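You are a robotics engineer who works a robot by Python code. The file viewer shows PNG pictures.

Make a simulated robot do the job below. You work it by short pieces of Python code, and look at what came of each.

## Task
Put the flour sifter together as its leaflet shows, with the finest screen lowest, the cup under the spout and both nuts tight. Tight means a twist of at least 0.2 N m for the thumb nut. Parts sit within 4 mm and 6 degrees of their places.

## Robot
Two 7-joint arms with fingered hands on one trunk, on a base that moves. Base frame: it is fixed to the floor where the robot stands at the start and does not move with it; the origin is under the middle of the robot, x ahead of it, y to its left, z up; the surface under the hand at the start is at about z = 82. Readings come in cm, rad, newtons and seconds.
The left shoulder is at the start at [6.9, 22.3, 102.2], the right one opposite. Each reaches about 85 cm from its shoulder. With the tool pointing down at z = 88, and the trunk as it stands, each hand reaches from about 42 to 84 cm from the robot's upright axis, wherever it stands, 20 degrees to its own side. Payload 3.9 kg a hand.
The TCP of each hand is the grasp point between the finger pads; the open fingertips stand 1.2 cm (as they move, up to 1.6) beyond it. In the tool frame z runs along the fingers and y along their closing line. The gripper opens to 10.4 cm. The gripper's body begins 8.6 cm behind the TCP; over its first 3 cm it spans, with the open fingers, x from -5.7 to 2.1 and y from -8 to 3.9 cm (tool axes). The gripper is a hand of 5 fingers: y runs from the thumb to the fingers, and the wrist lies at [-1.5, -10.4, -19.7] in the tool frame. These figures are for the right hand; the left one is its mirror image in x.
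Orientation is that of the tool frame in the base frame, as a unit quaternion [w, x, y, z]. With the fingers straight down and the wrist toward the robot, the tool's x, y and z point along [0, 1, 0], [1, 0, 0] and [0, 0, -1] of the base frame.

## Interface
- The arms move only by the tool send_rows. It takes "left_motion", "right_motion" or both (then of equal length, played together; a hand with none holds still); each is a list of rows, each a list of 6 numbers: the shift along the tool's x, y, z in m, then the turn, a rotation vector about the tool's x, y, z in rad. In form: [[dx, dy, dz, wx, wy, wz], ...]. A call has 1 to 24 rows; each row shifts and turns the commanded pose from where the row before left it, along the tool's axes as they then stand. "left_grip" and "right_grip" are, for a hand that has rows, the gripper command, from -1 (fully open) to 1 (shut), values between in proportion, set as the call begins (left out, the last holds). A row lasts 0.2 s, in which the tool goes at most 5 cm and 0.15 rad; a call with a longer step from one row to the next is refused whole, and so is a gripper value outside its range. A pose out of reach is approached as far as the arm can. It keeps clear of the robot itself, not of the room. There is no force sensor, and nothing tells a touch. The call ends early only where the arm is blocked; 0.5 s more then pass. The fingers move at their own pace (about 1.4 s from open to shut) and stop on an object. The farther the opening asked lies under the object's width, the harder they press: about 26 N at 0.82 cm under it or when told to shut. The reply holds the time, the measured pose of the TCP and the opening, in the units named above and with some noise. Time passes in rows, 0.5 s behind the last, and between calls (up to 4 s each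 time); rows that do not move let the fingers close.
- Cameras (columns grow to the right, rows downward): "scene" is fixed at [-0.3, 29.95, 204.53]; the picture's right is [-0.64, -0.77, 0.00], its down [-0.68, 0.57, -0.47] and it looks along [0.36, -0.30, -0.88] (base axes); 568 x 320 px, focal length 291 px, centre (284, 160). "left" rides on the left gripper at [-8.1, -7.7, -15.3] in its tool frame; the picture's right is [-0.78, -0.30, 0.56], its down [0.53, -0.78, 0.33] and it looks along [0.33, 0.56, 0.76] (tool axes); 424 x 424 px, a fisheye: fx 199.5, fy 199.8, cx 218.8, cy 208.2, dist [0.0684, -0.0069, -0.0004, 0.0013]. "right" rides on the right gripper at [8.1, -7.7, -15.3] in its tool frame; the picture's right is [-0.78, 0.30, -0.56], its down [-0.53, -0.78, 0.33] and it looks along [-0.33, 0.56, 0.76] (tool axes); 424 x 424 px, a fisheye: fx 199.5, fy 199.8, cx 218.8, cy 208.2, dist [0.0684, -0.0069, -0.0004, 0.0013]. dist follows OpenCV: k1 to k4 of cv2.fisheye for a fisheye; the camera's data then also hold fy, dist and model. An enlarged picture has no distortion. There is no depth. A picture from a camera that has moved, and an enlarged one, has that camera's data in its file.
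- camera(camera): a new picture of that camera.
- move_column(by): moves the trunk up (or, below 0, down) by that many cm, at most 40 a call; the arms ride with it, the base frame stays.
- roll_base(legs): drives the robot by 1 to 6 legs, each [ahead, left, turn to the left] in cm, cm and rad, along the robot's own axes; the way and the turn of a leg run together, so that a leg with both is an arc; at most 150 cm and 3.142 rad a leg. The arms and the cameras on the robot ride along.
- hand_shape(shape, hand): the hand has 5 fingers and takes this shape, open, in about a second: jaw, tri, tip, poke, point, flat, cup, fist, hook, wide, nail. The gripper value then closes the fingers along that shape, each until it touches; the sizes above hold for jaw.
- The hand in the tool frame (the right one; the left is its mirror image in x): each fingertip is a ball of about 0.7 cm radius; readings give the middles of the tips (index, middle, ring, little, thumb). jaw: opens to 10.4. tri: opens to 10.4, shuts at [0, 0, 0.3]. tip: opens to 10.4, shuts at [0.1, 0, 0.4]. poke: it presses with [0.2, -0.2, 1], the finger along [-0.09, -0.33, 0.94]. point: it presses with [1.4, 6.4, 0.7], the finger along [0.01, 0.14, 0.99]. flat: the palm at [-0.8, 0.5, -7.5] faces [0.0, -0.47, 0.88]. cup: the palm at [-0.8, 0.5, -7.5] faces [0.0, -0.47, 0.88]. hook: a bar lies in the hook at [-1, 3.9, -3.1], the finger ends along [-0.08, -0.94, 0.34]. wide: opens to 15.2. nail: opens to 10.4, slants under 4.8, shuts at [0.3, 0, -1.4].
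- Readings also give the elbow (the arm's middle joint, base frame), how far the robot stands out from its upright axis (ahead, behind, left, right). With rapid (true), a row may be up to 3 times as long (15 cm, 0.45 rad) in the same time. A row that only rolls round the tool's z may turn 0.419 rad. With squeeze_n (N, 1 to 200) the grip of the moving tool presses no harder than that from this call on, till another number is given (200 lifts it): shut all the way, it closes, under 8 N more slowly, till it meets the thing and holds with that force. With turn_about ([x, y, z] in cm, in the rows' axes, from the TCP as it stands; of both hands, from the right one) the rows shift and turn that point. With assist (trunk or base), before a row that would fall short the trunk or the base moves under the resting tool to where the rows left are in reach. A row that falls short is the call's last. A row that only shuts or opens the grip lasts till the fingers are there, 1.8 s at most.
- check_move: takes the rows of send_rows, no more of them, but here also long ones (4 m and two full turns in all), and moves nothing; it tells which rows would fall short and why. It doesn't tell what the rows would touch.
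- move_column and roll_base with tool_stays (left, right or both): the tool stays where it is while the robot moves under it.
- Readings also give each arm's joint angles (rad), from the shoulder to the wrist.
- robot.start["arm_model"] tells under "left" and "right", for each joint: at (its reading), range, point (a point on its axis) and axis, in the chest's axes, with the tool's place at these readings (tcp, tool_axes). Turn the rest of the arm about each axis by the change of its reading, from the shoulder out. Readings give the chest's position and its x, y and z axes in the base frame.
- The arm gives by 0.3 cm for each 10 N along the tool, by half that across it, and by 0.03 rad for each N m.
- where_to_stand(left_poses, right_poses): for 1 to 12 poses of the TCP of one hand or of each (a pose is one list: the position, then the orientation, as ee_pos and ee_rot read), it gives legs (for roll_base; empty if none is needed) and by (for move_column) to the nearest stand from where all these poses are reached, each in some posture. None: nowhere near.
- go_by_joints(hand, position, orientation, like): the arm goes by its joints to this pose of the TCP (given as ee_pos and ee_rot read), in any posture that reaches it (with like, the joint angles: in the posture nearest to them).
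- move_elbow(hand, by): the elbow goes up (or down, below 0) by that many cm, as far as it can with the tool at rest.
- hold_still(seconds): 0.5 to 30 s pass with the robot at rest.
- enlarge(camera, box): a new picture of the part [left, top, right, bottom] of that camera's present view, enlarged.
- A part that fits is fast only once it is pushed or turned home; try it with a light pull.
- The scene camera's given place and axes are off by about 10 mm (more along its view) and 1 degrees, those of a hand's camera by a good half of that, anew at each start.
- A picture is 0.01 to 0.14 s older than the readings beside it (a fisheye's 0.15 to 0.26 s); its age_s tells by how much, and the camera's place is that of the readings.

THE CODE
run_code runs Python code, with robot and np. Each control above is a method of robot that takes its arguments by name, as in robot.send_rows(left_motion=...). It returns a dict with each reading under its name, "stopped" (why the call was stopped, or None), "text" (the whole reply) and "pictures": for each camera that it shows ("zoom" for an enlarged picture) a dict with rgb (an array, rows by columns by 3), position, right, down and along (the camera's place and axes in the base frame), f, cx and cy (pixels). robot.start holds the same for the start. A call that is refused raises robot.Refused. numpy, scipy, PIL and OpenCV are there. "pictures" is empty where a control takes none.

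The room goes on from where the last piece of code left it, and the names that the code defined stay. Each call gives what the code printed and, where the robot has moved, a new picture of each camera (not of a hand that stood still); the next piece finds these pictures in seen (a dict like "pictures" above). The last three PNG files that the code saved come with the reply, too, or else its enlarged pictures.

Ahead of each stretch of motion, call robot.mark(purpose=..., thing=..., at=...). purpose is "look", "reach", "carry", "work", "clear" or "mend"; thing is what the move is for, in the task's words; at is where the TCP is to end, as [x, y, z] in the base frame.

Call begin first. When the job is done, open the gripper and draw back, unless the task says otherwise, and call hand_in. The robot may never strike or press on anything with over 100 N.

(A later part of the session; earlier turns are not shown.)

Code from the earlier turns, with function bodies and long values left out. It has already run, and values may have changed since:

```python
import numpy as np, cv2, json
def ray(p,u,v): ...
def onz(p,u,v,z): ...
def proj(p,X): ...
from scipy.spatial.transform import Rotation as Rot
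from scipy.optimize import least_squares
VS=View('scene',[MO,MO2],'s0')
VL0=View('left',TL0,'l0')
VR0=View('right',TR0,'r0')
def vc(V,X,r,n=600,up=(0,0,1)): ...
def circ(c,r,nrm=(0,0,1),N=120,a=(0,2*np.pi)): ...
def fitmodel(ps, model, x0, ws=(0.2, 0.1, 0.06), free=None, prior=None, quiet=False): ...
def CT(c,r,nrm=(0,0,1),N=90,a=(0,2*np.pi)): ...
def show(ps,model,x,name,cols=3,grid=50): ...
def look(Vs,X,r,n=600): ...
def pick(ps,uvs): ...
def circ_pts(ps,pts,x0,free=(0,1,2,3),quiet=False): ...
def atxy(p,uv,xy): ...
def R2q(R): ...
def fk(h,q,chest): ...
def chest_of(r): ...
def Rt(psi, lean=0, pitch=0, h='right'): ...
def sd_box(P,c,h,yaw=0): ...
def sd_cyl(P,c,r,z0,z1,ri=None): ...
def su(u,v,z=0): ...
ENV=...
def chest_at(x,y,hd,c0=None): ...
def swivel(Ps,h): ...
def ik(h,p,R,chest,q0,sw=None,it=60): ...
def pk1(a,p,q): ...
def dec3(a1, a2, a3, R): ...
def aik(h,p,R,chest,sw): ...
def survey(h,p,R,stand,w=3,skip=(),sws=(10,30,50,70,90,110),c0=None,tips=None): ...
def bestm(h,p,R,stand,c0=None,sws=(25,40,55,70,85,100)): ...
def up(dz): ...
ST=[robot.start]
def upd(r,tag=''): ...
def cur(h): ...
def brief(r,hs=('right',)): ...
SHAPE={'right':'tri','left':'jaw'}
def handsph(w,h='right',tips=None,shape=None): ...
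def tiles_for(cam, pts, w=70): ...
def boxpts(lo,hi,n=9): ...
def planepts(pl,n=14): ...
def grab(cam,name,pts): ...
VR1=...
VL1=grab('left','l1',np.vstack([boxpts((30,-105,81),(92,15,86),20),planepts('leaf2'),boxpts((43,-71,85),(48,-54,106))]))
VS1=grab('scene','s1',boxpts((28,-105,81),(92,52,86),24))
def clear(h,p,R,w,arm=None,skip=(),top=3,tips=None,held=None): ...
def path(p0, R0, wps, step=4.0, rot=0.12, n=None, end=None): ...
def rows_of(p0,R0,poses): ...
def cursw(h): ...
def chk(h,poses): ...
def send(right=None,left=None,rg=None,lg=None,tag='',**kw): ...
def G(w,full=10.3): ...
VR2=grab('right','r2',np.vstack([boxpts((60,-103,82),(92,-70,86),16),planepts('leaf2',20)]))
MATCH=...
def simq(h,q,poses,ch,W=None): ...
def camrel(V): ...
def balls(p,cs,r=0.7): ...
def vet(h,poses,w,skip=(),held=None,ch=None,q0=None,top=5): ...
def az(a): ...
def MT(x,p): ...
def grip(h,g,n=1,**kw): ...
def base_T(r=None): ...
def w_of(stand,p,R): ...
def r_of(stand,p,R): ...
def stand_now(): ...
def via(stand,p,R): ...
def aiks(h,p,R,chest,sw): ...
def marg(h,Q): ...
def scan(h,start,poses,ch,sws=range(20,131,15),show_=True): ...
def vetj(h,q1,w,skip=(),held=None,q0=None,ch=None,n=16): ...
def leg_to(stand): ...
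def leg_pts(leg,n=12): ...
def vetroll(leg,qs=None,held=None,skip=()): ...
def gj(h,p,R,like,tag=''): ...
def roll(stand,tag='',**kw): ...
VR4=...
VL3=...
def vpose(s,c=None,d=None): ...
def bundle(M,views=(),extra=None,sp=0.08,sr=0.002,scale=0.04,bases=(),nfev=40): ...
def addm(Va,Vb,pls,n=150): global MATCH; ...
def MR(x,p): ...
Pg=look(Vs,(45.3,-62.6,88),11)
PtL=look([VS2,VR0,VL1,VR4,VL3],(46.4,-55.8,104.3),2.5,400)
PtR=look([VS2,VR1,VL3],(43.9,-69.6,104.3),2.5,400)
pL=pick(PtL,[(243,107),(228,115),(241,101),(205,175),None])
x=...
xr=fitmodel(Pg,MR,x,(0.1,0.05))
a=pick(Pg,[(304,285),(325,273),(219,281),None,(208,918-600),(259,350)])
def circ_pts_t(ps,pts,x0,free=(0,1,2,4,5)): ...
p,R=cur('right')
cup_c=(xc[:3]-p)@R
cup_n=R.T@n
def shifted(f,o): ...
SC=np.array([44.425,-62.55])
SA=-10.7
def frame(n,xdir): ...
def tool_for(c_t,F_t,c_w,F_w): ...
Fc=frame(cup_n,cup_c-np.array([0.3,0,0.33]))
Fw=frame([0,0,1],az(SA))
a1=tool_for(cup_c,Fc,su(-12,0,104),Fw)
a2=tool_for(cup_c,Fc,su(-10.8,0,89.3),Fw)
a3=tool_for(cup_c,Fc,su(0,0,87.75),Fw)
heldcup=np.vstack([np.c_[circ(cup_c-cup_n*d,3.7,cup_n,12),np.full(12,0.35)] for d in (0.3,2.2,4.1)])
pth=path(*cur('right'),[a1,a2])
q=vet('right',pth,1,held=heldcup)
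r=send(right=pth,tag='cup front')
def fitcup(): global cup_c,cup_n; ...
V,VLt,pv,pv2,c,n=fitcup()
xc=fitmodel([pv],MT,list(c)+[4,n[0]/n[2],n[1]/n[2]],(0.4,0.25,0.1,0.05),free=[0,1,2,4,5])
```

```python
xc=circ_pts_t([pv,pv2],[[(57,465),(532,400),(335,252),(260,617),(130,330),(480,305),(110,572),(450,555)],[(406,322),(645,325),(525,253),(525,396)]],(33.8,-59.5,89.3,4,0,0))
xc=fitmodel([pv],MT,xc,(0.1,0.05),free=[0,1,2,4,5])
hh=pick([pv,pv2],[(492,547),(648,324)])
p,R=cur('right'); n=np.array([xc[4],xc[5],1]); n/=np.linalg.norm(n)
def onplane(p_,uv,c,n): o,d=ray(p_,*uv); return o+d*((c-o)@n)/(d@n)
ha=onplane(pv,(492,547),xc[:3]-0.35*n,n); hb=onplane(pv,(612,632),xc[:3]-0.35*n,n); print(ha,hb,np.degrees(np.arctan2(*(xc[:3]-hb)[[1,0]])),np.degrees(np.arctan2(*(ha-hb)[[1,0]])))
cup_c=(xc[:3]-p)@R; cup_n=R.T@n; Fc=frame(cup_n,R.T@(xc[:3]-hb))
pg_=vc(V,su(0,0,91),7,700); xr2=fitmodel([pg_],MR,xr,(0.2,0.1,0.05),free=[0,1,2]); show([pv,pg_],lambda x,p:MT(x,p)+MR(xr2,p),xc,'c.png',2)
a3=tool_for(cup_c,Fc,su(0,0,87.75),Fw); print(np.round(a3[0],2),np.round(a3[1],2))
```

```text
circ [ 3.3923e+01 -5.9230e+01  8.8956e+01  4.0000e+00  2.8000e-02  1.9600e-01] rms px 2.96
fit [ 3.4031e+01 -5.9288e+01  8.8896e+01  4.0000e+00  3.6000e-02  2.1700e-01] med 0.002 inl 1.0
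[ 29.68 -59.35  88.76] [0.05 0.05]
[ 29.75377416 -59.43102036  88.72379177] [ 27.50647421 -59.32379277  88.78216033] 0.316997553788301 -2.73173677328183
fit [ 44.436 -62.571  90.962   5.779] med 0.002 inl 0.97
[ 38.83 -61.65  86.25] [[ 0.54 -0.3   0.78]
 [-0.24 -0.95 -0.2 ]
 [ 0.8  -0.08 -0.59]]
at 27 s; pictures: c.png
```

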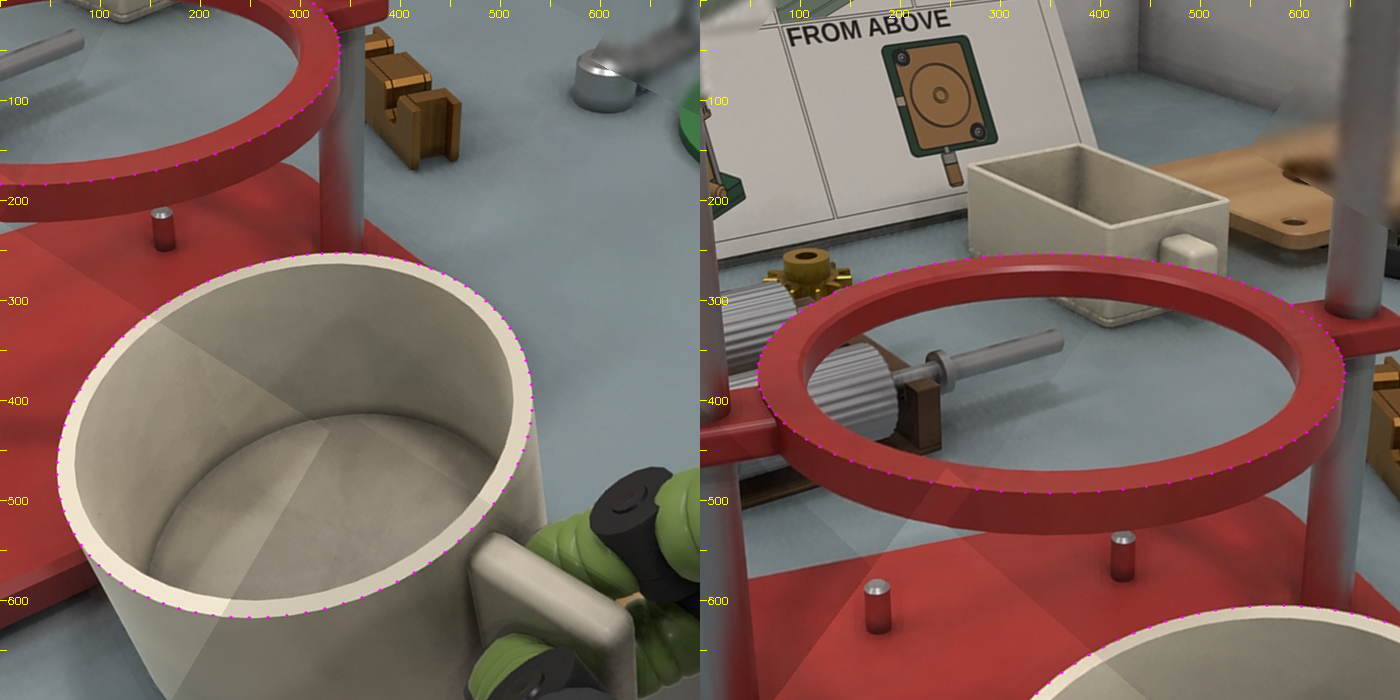

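```python
Fw1=frame([0.01,0.08,1],az(SA+2))
b1=tool_for(cup_c,Fc,su(-7.5,0.3,88.5),Fw1); b2=tool_for(cup_c,Fc,su(-4,0,87.95),Fw1); b3=tool_for(cup_c,Fc,su(-1.0,0,87.7),frame([0,0.05,1],az(SA)))
heldcup=np.vstack([np.c_[circ(cup_c-cup_n*d,3.7,cup_n,12),np.full(12,0.35)] for d in (0.3,2.2,4.1)])
pth=path(*cur('right'),[b1,b2,b3],step=1.6,rot=0.06); vet('right',pth,1,held=heldcup)
r=send(right=pth,tag='cup in'); print(r['right_fingertips'])
V,VLt,pv,pv2,c,n=fitcup()
xc=fitmodel([pv2],MT,list(c)+[4,0,0],(0.5,0.3,0.15,0.08),free=[0,1,2]); show([pv,pv2],lambda x,p:MT(x,p)+MR(xr,p),xc,'c.png',2)
```

```text
rows 10 margin 0.46 (row 0 j4) dq 0.07 q [0.66, 0.75, -0.07, 1.78, 0.15, -1.3, 1.87] sw 40 elb [-0.0, -39.0, 82.0] [(-0.2, 'plate', 'held', 8), (1.0, 'table', 'held', 8), (1.4, 'sring', 'held', 2), (2.3, 'postR', 'held', 8), (2.5, 'postL', 'held', 9)]
t 29.1 stopped None base [3.19, 9.32, -0.478] chest [6.04, 8.21, 103.06]
  right [37.63, -61.3, 86.12] [0.06, 0.877, -0.141, 0.456] w 0.02 q [0.65, 0.77, -0.07, 1.81, 0.16, -1.3, 1.88] elb [-0.76, -39.08, 82.21] sw 42
  err right [-0.22  0.24 -0.04] [-0.36 -0.03  0.06]
[[0.8, 0.54, 0.45], [-0.58, 0.66, 0.48], [-2.55, -0.45, -6.48], [-3.64, -0.46, -7.1], [0.05, -1.0, 0.25]]
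fit [ 43.081 -60.15   88.764   4.      0.      0.   ] med 0.021 inl 0.52
at 29 s; pictures: scene, right, c.png
```

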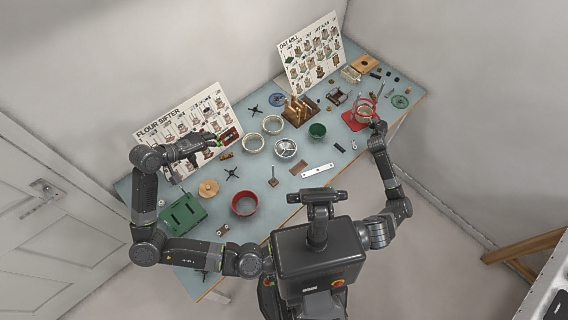

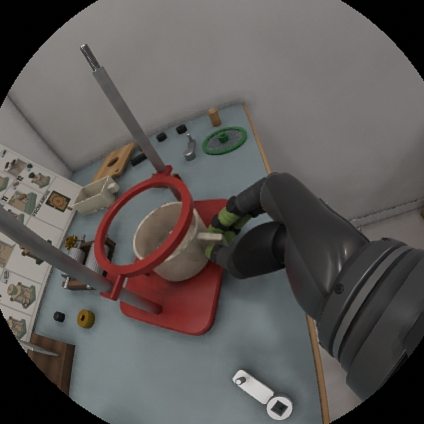

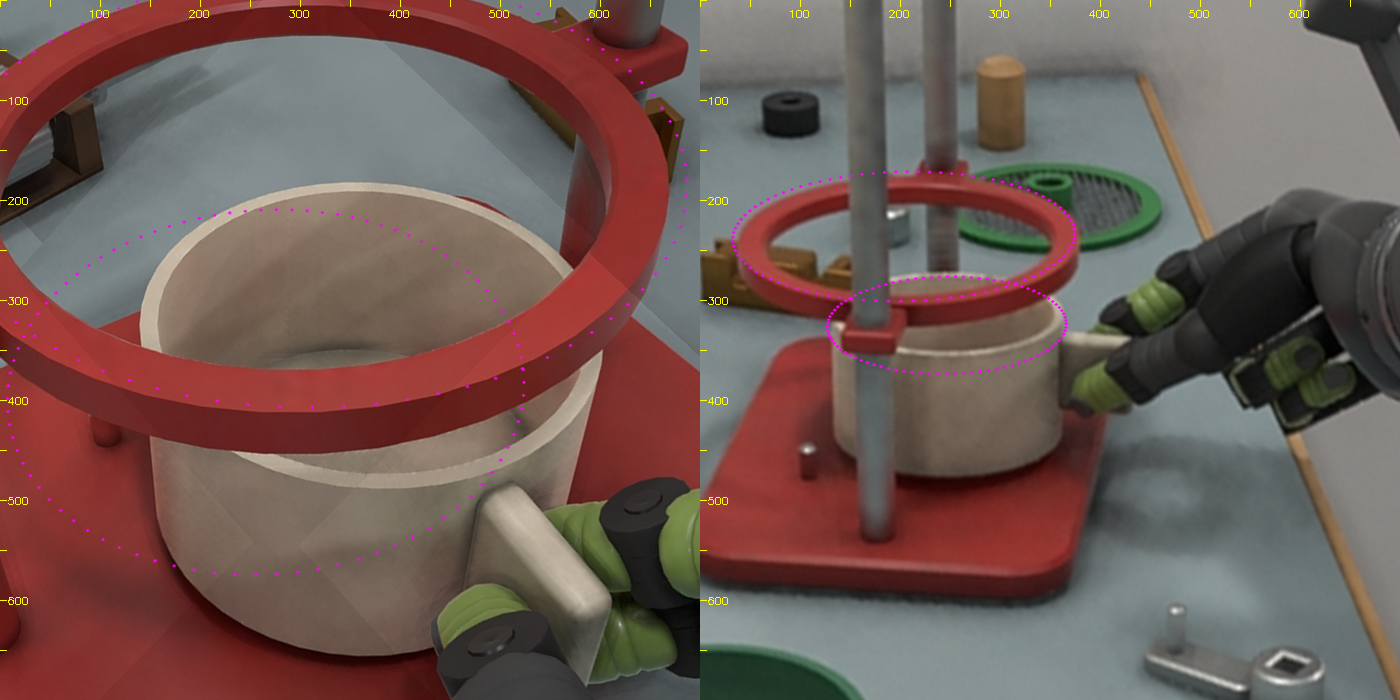

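```python
xc=circ_pts_t([pv],[[(140,320),(355,182),(200,228),(500,218),(390,488),(280,471),(500,462),(597,375),(565,268)]],(43,-62.8,88,4,0,-0.1))
xc=fitmodel([pv],MT,xc,(0.1,0.05),free=[0,1,2,4,5])
p,R=cur('right'); n=np.array([xc[4],xc[5],1]); n/=np.linalg.norm(n)
ha=onplane(pv,(505,497),xc[:3]-0.35*n,n); hb=onplane(pv,(592,605),xc[:3]-0.35*n,n); print(ha,hb,np.degrees(np.arctan2(*(xc[:3]-hb)[[1,0]])),np.degrees(np.arctan2(*(ha-hb)[[1,0]])))
cup_c=(xc[:3]-p)@R; cup_n=R.T@n; Fc=frame(cup_n,R.T@(xc[:3]-hb))
pg_=vc(V,su(0,0,91),8,700); xr2=fitmodel([pg_],MR,xr+[0,0,-0.1,0],(0.3,0.15,0.05),free=[0,1,2]); show([pv,pg_],lambda x,p:MT(x,p)+MR(xr2,p),xc,'c.png',2)
print('bottom centre',xc[:3]-4.45*n,'lowest',(xc[:3]-4.45*n)[2]-4*np.hypot(*n[:2]))
a3=tool_for(cup_c,Fc,su(0,0,87.7),Fw); print(np.round(a3[0],2),np.round(a3[1],2),p)
```

```text
circ [ 4.3547e+01 -6.2932e+01  8.7747e+01  4.0000e+00 -1.4000e-02 -5.2000e-02] rms px 1.78
fit [ 4.3428e+01 -6.2846e+01  8.7900e+01  4.0000e+00 -1.6000e-02 -4.9000e-02] med 0.003 inl 0.97
[ 39.31083651 -61.61019187  87.54544411] [ 37.15729324 -60.98044893  87.54251205] -16.56969320269428 -16.300069159688384
fit [ 44.636 -62.432  90.943   5.779] med 0.004 inl 1.0
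bottom centre [ 43.49761167 -62.62708705  83.45588084] lowest 83.24920176420396
[ 38.48 -61.68  85.94] [[ 0.57 -0.21  0.8 ]
 [-0.1  -0.98 -0.18]
 [ 0.82  0.03 -0.58]] [ 37.63 -61.3   86.12]
at 29 s; pictures: c.png
```

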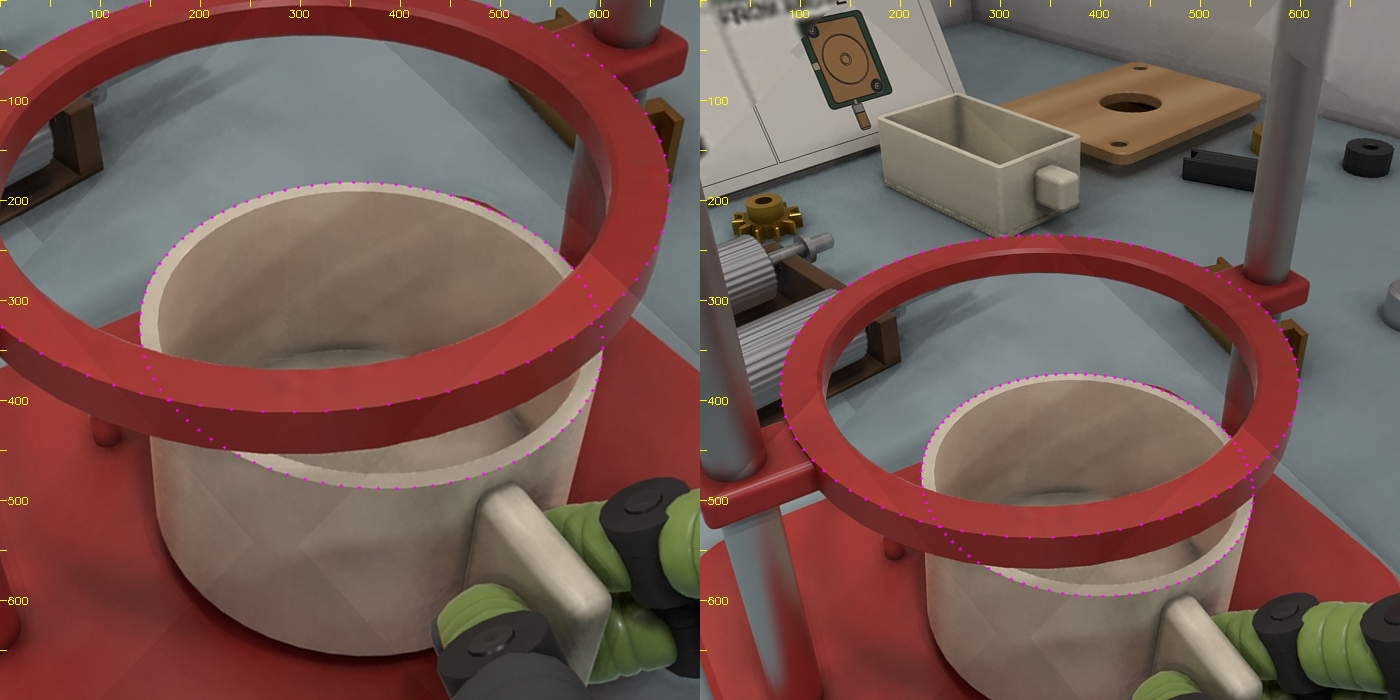

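```python
MOUNT={'right':(np.array([8.15,-7.68,-15.28]),Rot.from_rotvec(np.radians([-38.57,38.45,143.62])).as_matrix()),'left':(np.array([-8.15,-7.68,-15.28]),Rot.from_rotvec(np.radians([-38.57,-38.45,-143.62])).as_matrix())}
def tcp_of(V):
    p,R=V.pose(c=np.zeros(6)); t,Rm=MOUNT[V.cam]; Rt_=R@Rm.T; return p-Rt_@t,Rt_
def send(right=None,left=None,rg=None,lg=None,tag='',frm=None,frl=None,quiet=False,**kw):
    st0={'right':frm or cur('right'),'left':frl or cur('left')}
    rw={h:rows_of(*st0[h],ps) for h,ps in (('right',right),('left',left)) if ps is not None}
    n=max(len(v) for v in rw.values())
    for h in rw: rw[h]=np.vstack([rw[h],np.zeros((n-len(rw[h]),6))])
    k=int(np.ceil(n/24)); cuts=np.linspace(0,n,k+1).round().astype(int)
    for a,b in zip(cuts[:-1],cuts[1:]):
        args={h+'_motion':rw[h][a:b].tolist() for h in rw}
        if rg is not None: args['right_grip']=float(rg)
        if lg is not None: args['left_grip']=float(lg)
        r=upd(robot.send_rows(**args,**kw),tag)
        if r['stopped']: print(r['text']); break
    if not quiet: brief(r,list(rw))
    for h,ps in (('right',right),('left',left)):
        if ps is not None:
            p,R=cur(h); print('  err',h,np.round(p-ps[-1][0],2),np.round(np.degrees(Rot.from_matrix(R@ps[-1][1].T).as_rotvec()),2))
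    return r
p,R=tcp_of(V); print(p,cur('right')[0])
cup_c=(xc[:3]-p)@R; cup_n=R.T@n; Fc=frame(cup_n,R.T@(xc[:3]-hb))
a3=tool_for(cup_c,Fc,xr2[:3]+[-0.03,0,-3.38],Fw)
pth=path(p,R,[a3],step=0.4,rot=0.04); r=send(right=pth,frm=(p,R),tag='cup home')
V,VLt,pv,pv2,c,n=fitcup()
xc=fitmodel([pv],MT,list(c)+[4,0,0],(0.3,0.15,0.08,0.05),free=[0,1,2,4,5])
pg_=vc(V,su(0,0,91),8,700); xr2=fitmodel([pg_],MR,xr2,(0.3,0.15,0.05),free=[0,1,2]); print('cup-ring',xc[:3]-xr2[:3]); show([pv,pv2],lambda x,p:MT(x,p)+MR(xr2,p),xc,'c.png',2)
```

```text
[ 37.77741778 -61.35773006  86.15479451] [ 37.63 -61.3   86.12]
t 30.6 stopped None base [3.19, 9.32, -0.478] chest [6.0, 8.25, 103.06]
  right [38.61, -61.76, 85.9] [0.059, 0.882, -0.086, 0.459] w 0.02 q [0.64, 0.79, -0.08, 1.77, 0.21, -1.18, 1.81] elb [-1.47, -39.11, 82.2] sw 43
  err right [-0.21 -0.16  0.06] [ 0.01 -0.54 -0.09]
fit [ 4.4954e+01 -6.2990e+01  8.7076e+01  4.0000e+00 -6.0000e-03  9.0000e-03] med 0.008 inl 0.75
fit [ 44.552 -62.45   90.806   5.779] med 0.004 inl 0.98
cup-ring [ 0.40159174 -0.53982841 -3.7297111 ]
at 31 s; pictures: scene, right, c.png
```

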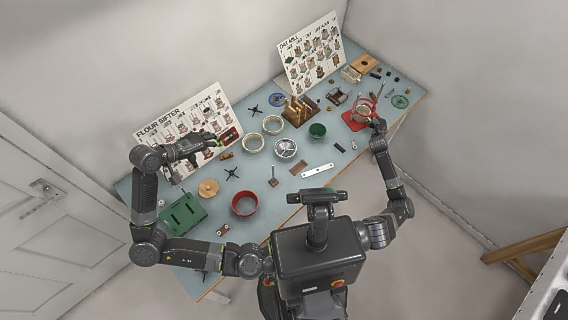

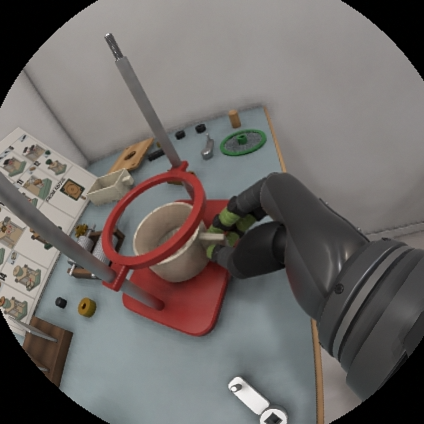

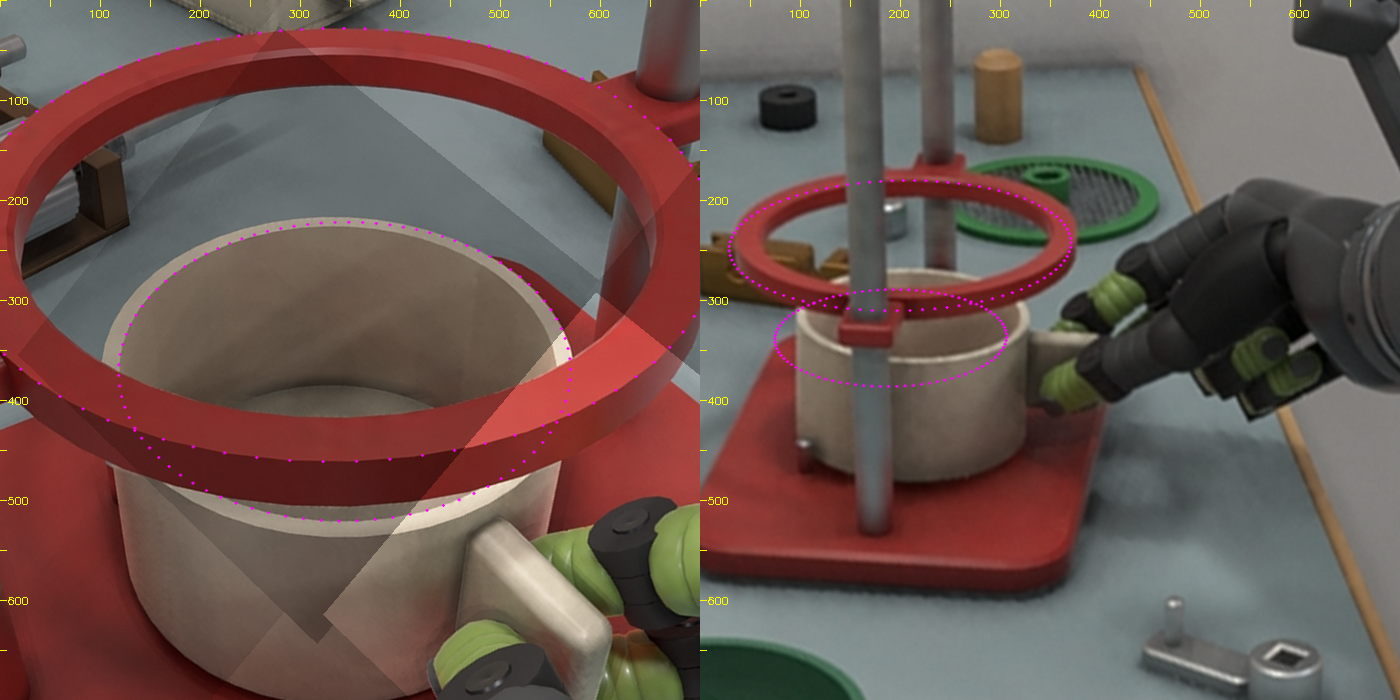

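```python
def MCUP(x,p): return [CT(x[:3],4.0,(x[4],x[5],1)),CT(x[:3],3.7,(x[4],x[5],1))]
xc=circ_pts_t([pv],[[(103,355),(335,217),(180,258),(490,255),(335,537),(200,503),(480,505),(570,340)]],(44.5,-62.5,87.5,4,0,0))
xc=fitmodel([pv],MCUP,xc,(0.1,0.05),free=[0,1,2,4,5]); n=np.array([xc[4],xc[5],1]); n/=np.linalg.norm(n)
ha=onplane(pv,(492,533),xc[:3]-0.35*n,n); hb=onplane(pv,(596,638),xc[:3]-0.35*n,n); print('handle az',np.degrees(np.arctan2(*(xc[:3]-hb)[[1,0]])),np.degrees(np.arctan2(*(ha-hb)[[1,0]])))
print('cup-ring',xc[:3]-xr2[:3]); show([pv,pv2],MCUP,xc,'c.png',2)
```

```text
circ [ 4.4370e+01 -6.2356e+01  8.7735e+01  4.0000e+00 -2.4000e-02  1.0000e-03] rms px 0.79
fit [ 4.4403e+01 -6.2360e+01  8.7706e+01  4.0000e+00 -3.7000e-02 -4.0000e-03] med 0.002 inl 0.98
handle az -9.155831737568091 -8.093443387516542
cup-ring [-0.14932797  0.08995378 -3.10006433]
at 31 s; pictures: c.png
```

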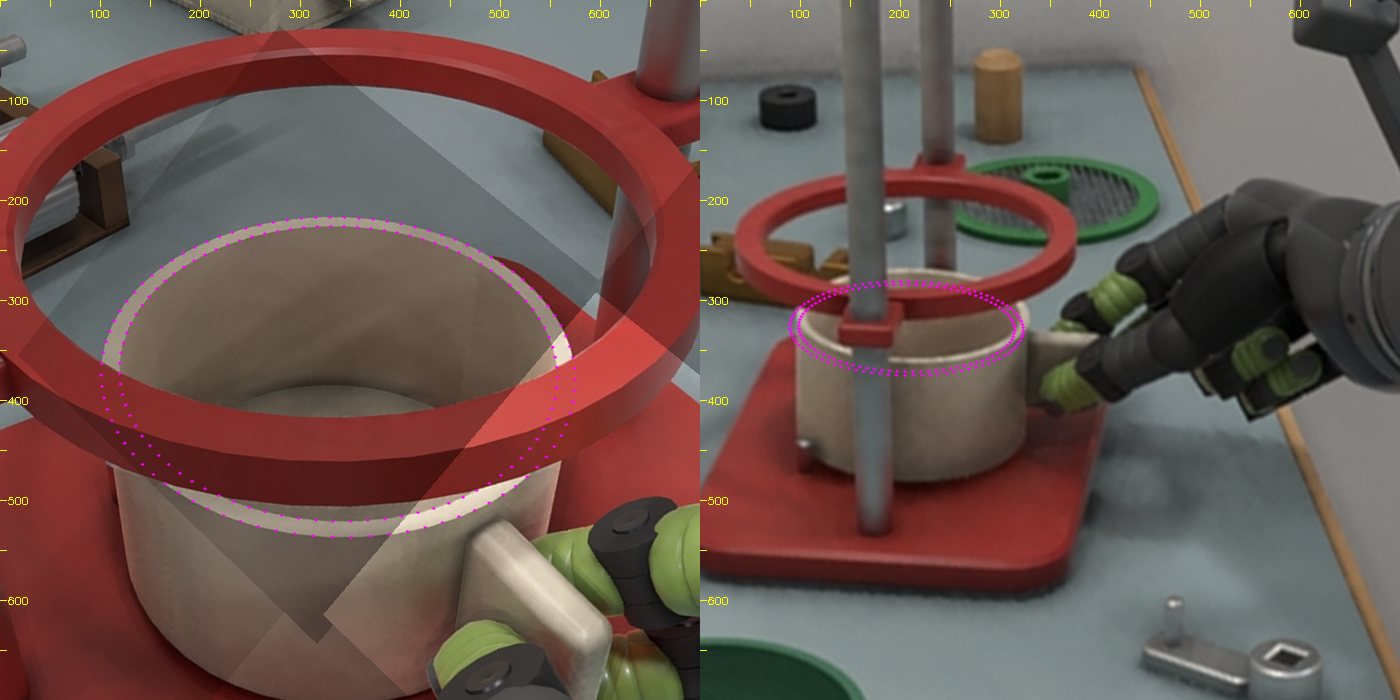

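```python
def MFUN(x,p): n=(x[4],x[5],1); nn=np.array(n)/np.linalg.norm(n); return [CT(x[:3],5.34,n),CT(x[:3]-1.02*nn,4.52,n),CT(x[:3]-1.14*nn,0.81,n,30)]
A=look([VS1,VL0,VR0,VL1,VL3],(53.9,-18.6,85),7); fx=fitmodel(A,MR,(53.9,-18.6,86.25,5.34),(0.15,0.08,0.05))
fx=np.r_[fx,0,0]; ENV['funnel']=lambda P:sd_cyl(P,fx[:2],5.35,82,86.25)
ENV['cup']=lambda P:np.minimum(sd_cyl(P,SC,4,83.2,87.7),sd_box(P,su(-5.3,0,86),(1.3,0.4,1.4),SA))
p0,R0=cur('right'); q0=np.array(ST[0]['right_joint angles'])
for S_B in [(-6,-15,-8),(-2,-15,-12),(0,-20,-10),(-6,-22,0),(-4,-22,-10)]:
    print(S_B)
    Rf=Rt(0); gF=np.array([fx[0],fx[1],85.9])-Rf@[-0.7,0,0]; hov=(gF+[-2,-1,18],Rf); tg=via(S_B,*hov)
    pth=path(p0,R0,[(p0-R0[:,2]*6+[0,0,1],R0),(np.array([31,-45,104]),Rt(-70,30)),tg]); q=vet('right',pth,4,skip=('cup','plate'))
    ch=chest_at(*S_B); Rp=Rt(-12); off=-Rp@[-0.7,0,0]
    pp=path(*hov,[(gF,Rf)])+path(gF,Rf,[(gF+[-3,-2,12],Rf),(su(-11,14,103),Rt(-6)),(su(-9,0,102),Rp),(su(0,0,100)+off,Rp),(su(0,0,92.3)+off,Rp)])
    vet('right',pp,11,q0=q,ch=ch,skip=('funnel','table','sring'))
```

```text
fit [ 53.848 -18.636  86.213   5.295] med 0.033 inl 0.41
(-6, -15, -8)
  rows 21 margin -0.08 (row 14 j6) dq 0.17 q [1.86, 0.06, -0.96, 1.35, 0.91, -1.84, 0.89] sw 63 elb [28.0, -28.0, 106.0] [(2.5, 'sring', 'index', 0), (2.5, 'table', 'little', 0), (6.1, 'postR', 'index', 0), (6.8, 'postL', 'thumb', 0), (12.1, 'shaft', 'thumb', 19)]
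  rows 28 margin -0.08 (row 16 j6) dq 0.14 q [1.28, 1.03, -0.55, 1.71, 1.04, -1.6, 0.45] sw 56 elb [10.0, -68.0, 95.0] [(1.2, 'postR', 'little', 23), (1.8, 'postL', 'index', 20), (3.3, 'ringA', 'middle', 6), (3.5, 'shaft', 'cam', 6), (3.9, 'cup', 'thumb', 27)]
(-2, -15, -12)
  rows 21 margin -0.10 (row 14 j6) dq 0.18 q [1.86, 0.02, -0.97, 1.46, 0.95, -1.88, 0.97] sw 65 elb [28.0, -27.0, 106.0] [(2.5, 'sring', 'index', 0), (2.5, 'table', 'little', 0), (6.1, 'postR', 'index', 0), (6.9, 'postL', 'thumb', 0), (7.5, 'shaft', 'thumb', 19)]
  rows 28 margin -0.12 (row 16 j6) dq 0.13 q [1.25, 1.01, -0.52, 1.8, 1.06, -1.63, 0.46] sw 55 elb [10.0, -68.0, 95.0] [(1.2, 'postR', 'little', 23), (1.8, 'postL', 'index', 20), (3.3, 'ringA', 'middle', 6), (3.5, 'shaft', 'cam', 6), (3.9, 'cup', 'thumb', 27)]
(0, -20, -10)
  rows 22 margin -0.15 (row 15 j6) dq 0.18 q [1.89, -0.05, -0.99, 1.47, 0.96, -1.93, 1.08] sw 68 elb [29.0, -25.0, 107.0] [(2.5, 'sring', 'index', 0), (2.5, 'table', 'little', 0), (5.1, 'shaft', 'thumb', 20), (6.1, 'postR', 'index', 0), (6.9, 'postL', 'thumb', 0)]
  rows 28 margin -0.24 (row 17 j6) dq 0.14 q [1.17, 1.01, -0.43, 1.99, 1.04, -1.74, 0.61] sw 54 elb [13.0, -73.0, 93.0] [(1.2, 'postR', 'little', 23), (1.8, 'postL', 'index', 20), (3.3, 'ringA', 'middle', 6), (3.5, 'shaft', 'cam', 6), (3.9, 'cup', 'thumb', 27)]
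(-6, -22, 0)
  rows 21 margin -0.12 (row 14 j6) dq 0.17 q [1.87, 0.06, -0.98, 1.36, 0.88, -1.9, 1.01] sw 65 elb [28.0, -28.0, 107.0] [(2.4, 'table', 'little', 0), (2.5, 'sring', 'index', 0), (6.0, 'postR', 'index', 0), (6.8, 'postL', 'thumb', 0), (12.4, 'shaft', 'thumb', 19)]
  rows 28 margin -0.25 (row 17 j6) dq 0.14 q [1.11, 1.15, -0.39, 1.95, 1.05, -1.69, 0.66] sw 58 elb [13.0, -74.0, 95.0] [(1.2, 'postR', 'little', 23), (1.8, 'postL', 'index', 20), (3.3, 'ringA', 'middle', 6), (3.5, 'shaft', 'cam', 6), (3.9, 'cup', 'thumb', 27)]
(-4, -22, -10)
  rows 23 margin -0.14 (row 15 j6) dq 0.18 q [1.92, -0.14, -1.02, 1.25, 0.91, -1.82, 0.99] sw 68 elb [30.0, -22.0, 108.0] [(2.5, 'sring', 'index', 0), (2.5, 'table', 'little', 0), (6.1, 'postR', 'index', 0), (6.8, 'postL', 'thumb', 0), (7.0, 'shaft', 'thumb', 20)]
  rows 28 margin -0.17 (row 17 j6) dq 0.14 q [1.31, 0.93, -0.6, 1.89, 0.99, -1.71, 0.64] sw 56 elb [13.0, -74.0, 94.0] [(1.2, 'postR', 'little', 23), (1.8, 'postL', 'index', 20), (3.3, 'ringA', 'middle', 6), (3.5, 'shaft', 'cam', 6), (3.9, 'cup', 'thumb', 27)]
at 31 s; pictures: none, as the robot has not moved
```

```python
Rf=Rt(0); gF=np.array([fx[0],fx[1],85.9])-Rf@[-0.7,0,0]; hov=(gF+[-2,-1,14],Rf); Rp=Rt(-12); off=-Rp@[-0.7,0,0]
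pp=path(*hov,[(gF,Rf)])+path(gF,Rf,[(gF+[0,-2,12],Rf),(np.array([47,-42,108]),Rt(-6)),(su(0,6,113),Rp),(su(0,0,110)+off,Rp),(su(0,0,92.3)+off,Rp)])
res=[]
for S in [(x_,y_,hd) for x_ in (-14,-10,-6,-2) for y_ in (-8,-14,-20) for hd in (0,-10,-20)]:
    rs=scan('right',hov,pp,chest_at(*S),sws=(50,65,80,95,110),show_=False); rs=[t for t in rs if t[2][1]<1.57 and t[3]<0.3]
    if rs: res.append((round(rs[0][0],2),S,rs[0][1],round(rs[0][5]),np.round(rs[0][2],2).tolist()))
for o in sorted(res,key=lambda t:-t[0])[:8]: print(o)
```

```text
(np.float64(0.52), (-10, -8, -10), 110, 93, [2.26, 0.23, -1.78, 1.27, 1.55, -1.21, 0.92])
(np.float64(0.51), (-14, -8, -10), 95, 84, [2.09, 0.14, -1.54, 1.03, 1.37, -1.31, 0.76])
(np.float64(0.5), (-2, -8, -20), 110, 92, [2.28, 0.15, -1.68, 1.47, 1.52, -1.24, 1.03])
(np.float64(0.48), (-6, -14, -10), 110, 91, [2.27, 0.16, -1.71, 1.38, 1.49, -1.29, 1.1])
(np.float64(0.47), (-6, -8, -10), 110, 91, [2.3, 0.31, -1.76, 1.47, 1.52, -1.24, 1.03])
(np.float64(0.46), (-14, -20, 0), 110, 93, [2.22, 0.1, -1.77, 1.06, 1.5, -1.29, 0.99])
(np.float64(0.45), (-6, -8, -20), 95, 83, [2.1, 0.07, -1.47, 1.27, 1.35, -1.37, 0.89])
(np.float64(0.44), (-14, -8, 0), 95, 83, [2.13, 0.42, -1.59, 1.28, 1.35, -1.36, 0.89])
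at 31 s; pictures: none, as the robot has not moved
```

```python
S_B=(-6,-11,-10)
p0,R0=cur('right'); back=(p0-R0[:,2]*7+[-1,1,5],Rt(-88,45))
robot.mark(purpose='clear',thing='cup',at=[float(v) for v in back[0]])
pth=[(p0,R0)]*3+path(p0,R0,[(p0-R0[:,2]*3.5+[0,0,0.3],R0),back],step=3)
q=vet('right',pth,3,skip=('cup',))
tg=via(S_B,*hov); qh=[a for a in aiks('right',*tg,chest_of(ST[0]),103) if a[1]<1.57][0]; print(np.round(tg[0])); vetj('right',qh,3,q0=q)
r=send(right=pth,rg=G(3.0),tag='cup release')
VLt=grab('left','tmpl',boxpts(su(-8,0,83)-[0,6,0],su(7,0,92)+[0,6,0])); V=grab('right','tmp',boxpts(su(0,0,83)-[7,7,0],su(0,0,91)+[6,6,0]))
pg_=vc(V,su(0,0,88),9,700); xr2=fitmodel([pg_],MR,xr,(0.4,0.3,0.15,0.05),free=[0,1,2]); xc=fitmodel([pg_],MCUP,list(xr2[:3]-[0,0,3.2])+[4,0,0],(0.15,0.08,0.05),free=[0,1,2]); print('cup-ring',xc[:3]-xr2[:3])
show([pg_,vc(VLt,su(-1,0,87),9,700)],lambda x,p:MCUP(x,p)+MR(xr2,p),xc,'c.png',2)
```

```text
rows 9 margin 0.63 (row 6 j4) dq 0.18 q [0.67, 1.1, 0.07, 1.86, 0.78, -1.36, 1.5] sw 50 elb [-7.0, -43.0, 90.0] [(1.1, 'plate', 'middle', 0), (1.6, 'table', 'little', 0), (2.3, 'sring', 'index', 4), (5.5, 'postR', 'index', 0), (6.2, 'postL', 'thumb', 0)]
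[ 56. -16. 100.]
  joint move dq [1.53, -0.84, -1.69, -0.4, 0.64, 0.01, -0.43] [(2.0, 'postL', 'index', 3), (2.3, 'sring', 'middle', 2), (4.5, 'gfun', 'middle', 6), (4.6, 'wood', 'index', 8), (5.6, 'cup', 'middle', 1)] tcp [[32.0, -59.0, 95.0], [48.0, -42.0, 94.0], [55.0, -23.0, 98.0], [56.0, -16.0, 100.0]]
t 34.0 stopped None base [3.19, 9.32, -0.478] chest [6.01, 8.1, 102.88]
  right [32.1, -59.43, 95.01] [-0.008, 0.924, 0.015, 0.381] w 3.05 q [0.7, 1.09, 0.06, 1.87, 0.77, -1.39, 1.5] elb [-6.56, -43.34, 89.91] sw 49
  err right [0.09 0.05 0.11] [ 0.19  0.19 -0.06]
fit [ 44.377 -62.335  91.164   5.779] med 0.006 inl 1.0
fit [ 44.552 -62.286  87.851   4.      0.      0.   ] med 0.004 inl 0.96
cup-ring [ 0.17544846  0.04885609 -3.31278783]
at 34 s; pictures: scene, right, c.png
```

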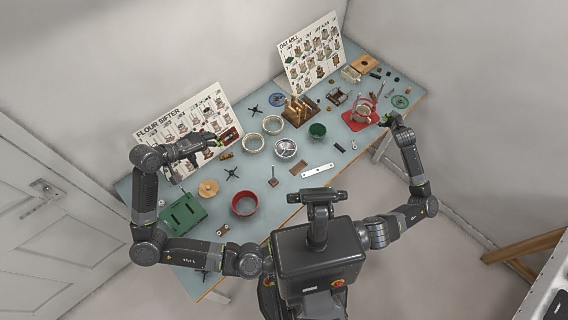

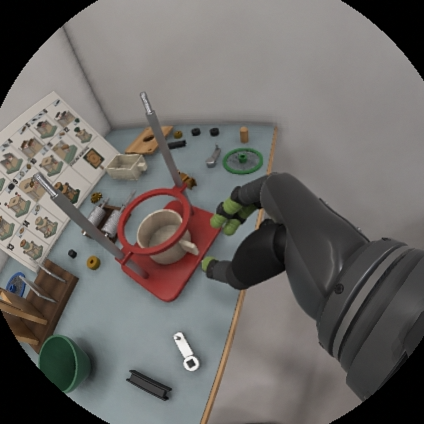

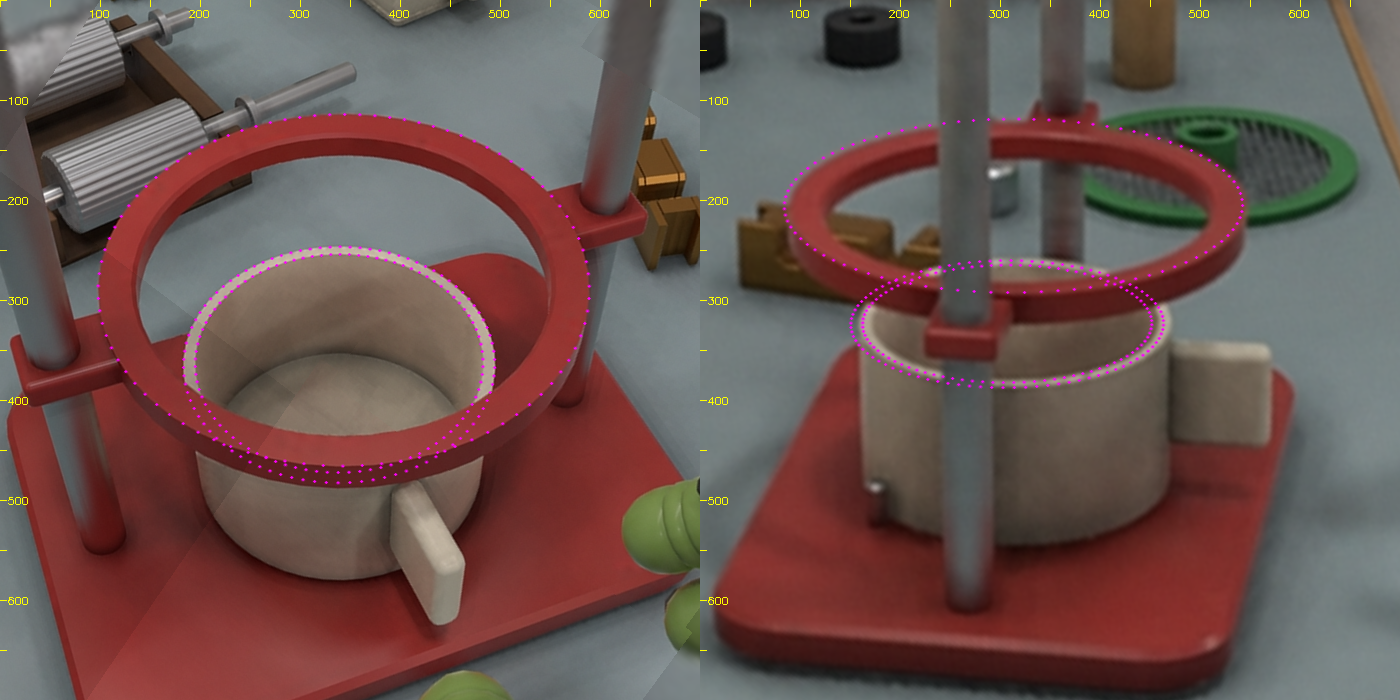

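```python
p0,R0=cur('right')
for mid in [(np.array([38,-40,103.]),Rt(-55,25,15)),(np.array([40,-40,106.]),Rt(-60,10,20)),(np.array([42,-38,104.]),Rt(-30,30,20))]:
    pth=path(p0,R0,[mid,tg]); q=vet('right',pth,3,skip=('cup',)); vet('right',pp,11,q0=q,ch=chest_at(*S_B),skip=('funnel','table','sring'))
for dz in (4,8):
    t2=(tg[0]+[-3,0,dz],tg[1]); qh=[a for a in aiks('right',*t2,chest_of(ST[0]),103) if a[1]<1.57][0]; vetj('right',qh,3)
```

```text
rows 16 margin 0.04 (row 10 j6) dq 0.14 q [1.74, 0.11, -0.93, 1.46, 0.85, -1.82, 0.85] sw 59 elb [27.0, -30.0, 102.0] [(6.7, 'sring', 'index', 0), (9.5, 'postL', 'index', 3), (12.1, 'postR', 'index', 0), (12.1, 'table', 'middle', 0), (12.2, 'shaft', 'thumb', 15)]
  rows 28 margin 0.05 (row 17 j6) dq 0.13 q [1.35, 1.03, -0.63, 1.58, 1.08, -1.53, 0.34] sw 57 elb [8.0, -64.0, 96.0] [(1.4, 'postR', 'palm', 26), (3.3, 'ringA', 'middle', 5), (3.5, 'shaft', 'cam', 5), (3.6, 'postL', 'palm', 26), (3.9, 'cup', 'thumb', 27)]
  rows 16 margin -0.10 (row 8 j6) dq 0.19 q [1.72, 0.09, -0.89, 1.46, 0.81, -1.85, 0.82] sw 56 elb [27.0, -30.0, 101.0] [(6.8, 'sring', 'index', 0), (8.4, 'postL', 'index', 3), (11.9, 'postR', 'index', 0), (12.2, 'shaft', 'thumb', 15), (12.4, 'table', 'middle', 0)]
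  rows 28 margin 0.02 (row 17 j6) dq 0.13 q [1.31, 1.0, -0.55, 1.58, 1.04, -1.56, 0.32] sw 54 elb [9.0, -64.0, 95.0] [(1.4, 'postR', 'palm', 26), (3.3, 'ringA', 'middle', 5), (3.5, 'shaft', 'cam', 5), (3.6, 'postL', 'palm', 26), (3.9, 'cup', 'thumb', 27)]
  rows 17 margin 0.19 (row 14 j6) dq 0.12 q [1.76, 0.12, -0.95, 1.46, 0.88, -1.81, 0.86] sw 61 elb [27.0, -31.0, 103.0] [(6.6, 'sring', 'index', 0), (7.6, 'postL', 'index', 4), (11.7, 'postR', 'index', 0), (12.1, 'plate', 'middle', 0), (12.1, 'table', 'middle', 0)]
  rows 28 margin 0.07 (row 17 j6) dq 0.12 q [1.37, 1.05, -0.66, 1.58, 1.1, -1.51, 0.35] sw 59 elb [8.0, -64.0, 97.0] [(1.4, 'postR', 'palm', 26), (3.3, 'ringA', 'middle', 5), (3.5, 'shaft', 'cam', 5), (3.6, 'postL', 'palm', 26), (3.9, 'cup', 'thumb', 27)]
  joint move dq [1.59, -0.78, -1.64, -0.36, 0.72, -0.03, -0.43] [(2.5, 'postL', 'index', 3), (3.2, 'sring', 'middle', 2), (6.3, 'cup', 'middle', 1), (6.8, 'gfun', 'middle', 5), (7.5, 'wood', 'index', 8)] tcp [[32.0, -59.0, 95.0], [47.0, -42.0, 96.0], [54.0, -23.0, 101.0], [53.0, -16.0, 104.0]]
  joint move dq [1.65, -0.81, -1.61, -0.46, 0.78, -0.07, -0.5] [(2.3, 'postL', 'index', 3), (3.1, 'sring', 'middle', 2), (6.3, 'cup', 'middle', 1), (7.5, 'gfun', 'middle', 5), (7.8, 'wood', 'middle', 8)] tcp [[32.0, -59.0, 95.0], [48.0, -42.0, 97.0], [54.0, -24.0, 103.0], [53.0, -16.0, 108.0]]
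at 34 s; pictures: none, as the robot has not moved
```

```python
robot.mark(purpose='reach',thing='funnel (spout)',at=[float(v) for v in gF])
r=send(right=pth,rg=-1,tag='to funnel')
qh=[a for a in aiks('right',*tg,chest_of(ST[0]),98) if a[1]<1.57][0]; dz=fk('right',qh,chest_of(ST[0]))[2][3][2]-ST[0]['right_elbow'][2]; print('elbow up',dz)
r=upd(robot.move_elbow(hand='right',by=float(dz)),'elbow'); brief(r)
r=upd(robot.hand_shape(shape='wide',hand='right'),'wide'); SHAPE['right']='wide'; print(r['right_width'],r['right_fingertips'])
vetroll(leg_to(S_B))
```

```text
t 38.5 stopped None base [3.19, 9.32, -0.478] chest [6.21, 8.33, 102.95]
  right [56.06, -15.3, 99.69] [-0.002, 0.806, 0.592, 0.0] w 9.67 q [1.83, 0.17, -1.08, 1.47, 1.0, -1.73, 0.94] elb [25.89, -31.83, 104.99] sw 70
  err right [ 0.04  0.24 -0.21] [ 0.18  0.14 -0.02]
elbow up 9.086495057966957
t 39.8 stopped None base [3.19, 9.32, -0.478] chest [5.99, 8.41, 102.95]
  right [56.09, -15.4, 99.63] [-0.002, 0.806, 0.592, 0.0] w 9.66 q [2.14, 0.25, -1.53, 1.46, 1.35, -1.42, 1.06] elb [22.86, -32.9, 113.65] sw 98
15.04 [[0.62, 8.14, -1.29], [-1.12, 8.01, -1.21], [-2.77, 7.59, -1.22], [-4.66, 7.01, -2.97], [0.08, -8.31, -1.42]]
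  roll [-2.2, -22.28, 0.3] chest gap 3.3 [(8.4, 'shaft', 'right', 'thumb', 0), (9.7, 'oatp2', 'left', 'elbow', 0), (12.1, 'wood', 'right', 'little', 15), (12.4, 'ringA', 'right', 'middle', 0)]
at 41 s; pictures: scene, right
```

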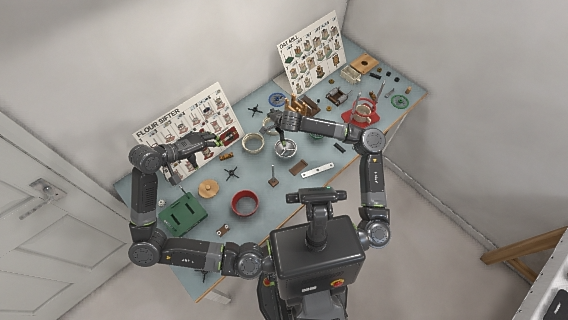

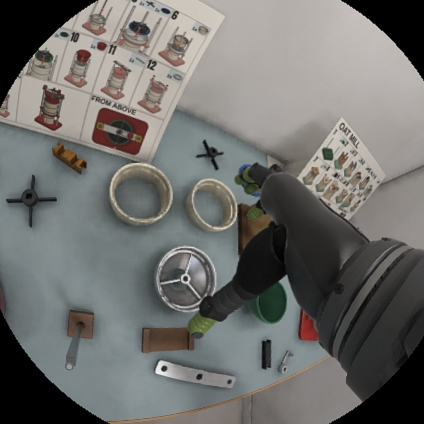

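```python
VR5=grab('right','r5',np.vstack([boxpts((30,-35,82),(90,15,86),18),planepts('leaf1',16),boxpts((44,-4,84),(45,-3,100))]))
p,R=cur('right'); VL5=grab('left','l5',np.vstack([boxpts(p-[10,6,2],p+[10,6,10]),boxpts((40,-30,82),(90,10,86),12),planepts('leaf1',12)]))
r=roll(S_B,'to S_B')
VR6=grab('right','r6',np.vstack([boxpts((30,-35,82),(90,15,86),18),planepts('leaf1',16),boxpts((44,-4,84),(45,-3,100))]))
for Vb in (VS,VL0,VL3): addm(Vb,VR5,['leaf1'])
addm(VS1,VR5,['table']); addm(VL0,VR5,['table']); addm(VR5,VR6,['leaf1','table']); addm(VL0,VR6,['leaf1','table']); addm(VS1,VR6,['table'])
BV=[VL0,VR0,VL1,VR1,VR2,VR4,VL3,VR5,VR6]; BB=[tuple(V.st['robot x, y, heading']) for V in (VR1,VR4,VR5,VR6)]
r,X=bundle(MATCH,views=BV,scale=0.04,bases=BB,sp=0.1)
for V in (VR5,VR6): camrel(V)
A=look([VS1,VL0,VR0,VL1,VR5,VR6],(53.9,-18.6,85),7); show(A,MR,fx,'a.png')
```

```text
t 42.9 stopped None base [-5.75, -9.65, -0.184] chest [-2.66, -10.52, 102.92]
  stand [ -5.75  -9.65 -10.54] right [51.89, -18.17, 99.79] w 15.15
s0 r5 leaf1 150; l0 r5 leaf1 150; l3 r5 leaf1 150; s1 r5 table 34; l0 r5 table 141; r5 r6 leaf1 150; r5 r6 table 150; l0 r6 leaf1 150; l0 r6 table 120; s1 r6 table 27; median miss 0.0103 inl 0.91
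left [ 0.51  0.22 -0.58] [-0.52 -0.24 -0.48] sd [0.19 0.11 0.17] [0.1  0.08 0.1 ]
right [ 0.13  0.17 -0.88] [ 0.1  -0.3  -0.03] sd [0.08 0.11 0.22] [0.07 0.07 0.11]
scene [ 0.02 -0.52  0.11] [ 0.84  0.87 -0.39] sd [0.2  0.16 0.3 ] [0.05 0.06 0.12]
  l0 [-0.03  0.01  0.07] [-0.04 -0.01 -0.06];  r0 [0.02 0.02 0.03] [-0.04  0.01  0.01];  l1 [ 0.06 -0.1   0.03] [ 0.08 -0.04  0.01];  r1 [-0.04  0.03 -0.04] [ 0.05 -0.14 -0.02];  r2 [-0.01  0.06  0.02] [ 0.09 -0.02  0.05];  r4 [-0.05 -0.04  0.  ] [-0.04 -0.03  0.  ];  l3 [ 0.06  0.03 -0.12] [0.06 0.07 0.09];  r5 [ 0.   -0.    0.11] [0.07 0.06 0.01];  r6 [ 0.   -0.01 -0.11] [-0.11 -0.01  0.02];
 base (10.45, -38.01, 0.001) [ 0.1  -0.14] 0.02
 base (3.2, 9.32, -0.478) [ 0.05 -0.15] -0.02
 base (3.19, 9.32, -0.478) [ 0.01 -0.04] 0.06
 base (-5.75, -9.65, -0.184) [ 0.02 -0.09] 0.09
r5 cam-ee [  8.06  -7.62 -15.25] [-38.89  38.46 143.58] cam-fk [  7.77  -7.5  -15.08] fk-ee [-0.05  0.25  0.2 ] [-0.24  0.08 -0.02]
r6 cam-ee [  8.28  -7.48 -15.38] [-38.54  38.46 143.74] cam-fk [  8.06  -7.51 -15.42] fk-ee [ 0.03  0.2  -0.04] [-0.02 -0.   -0.09]
at 43 s; pictures: scene, right, left, a.png
```

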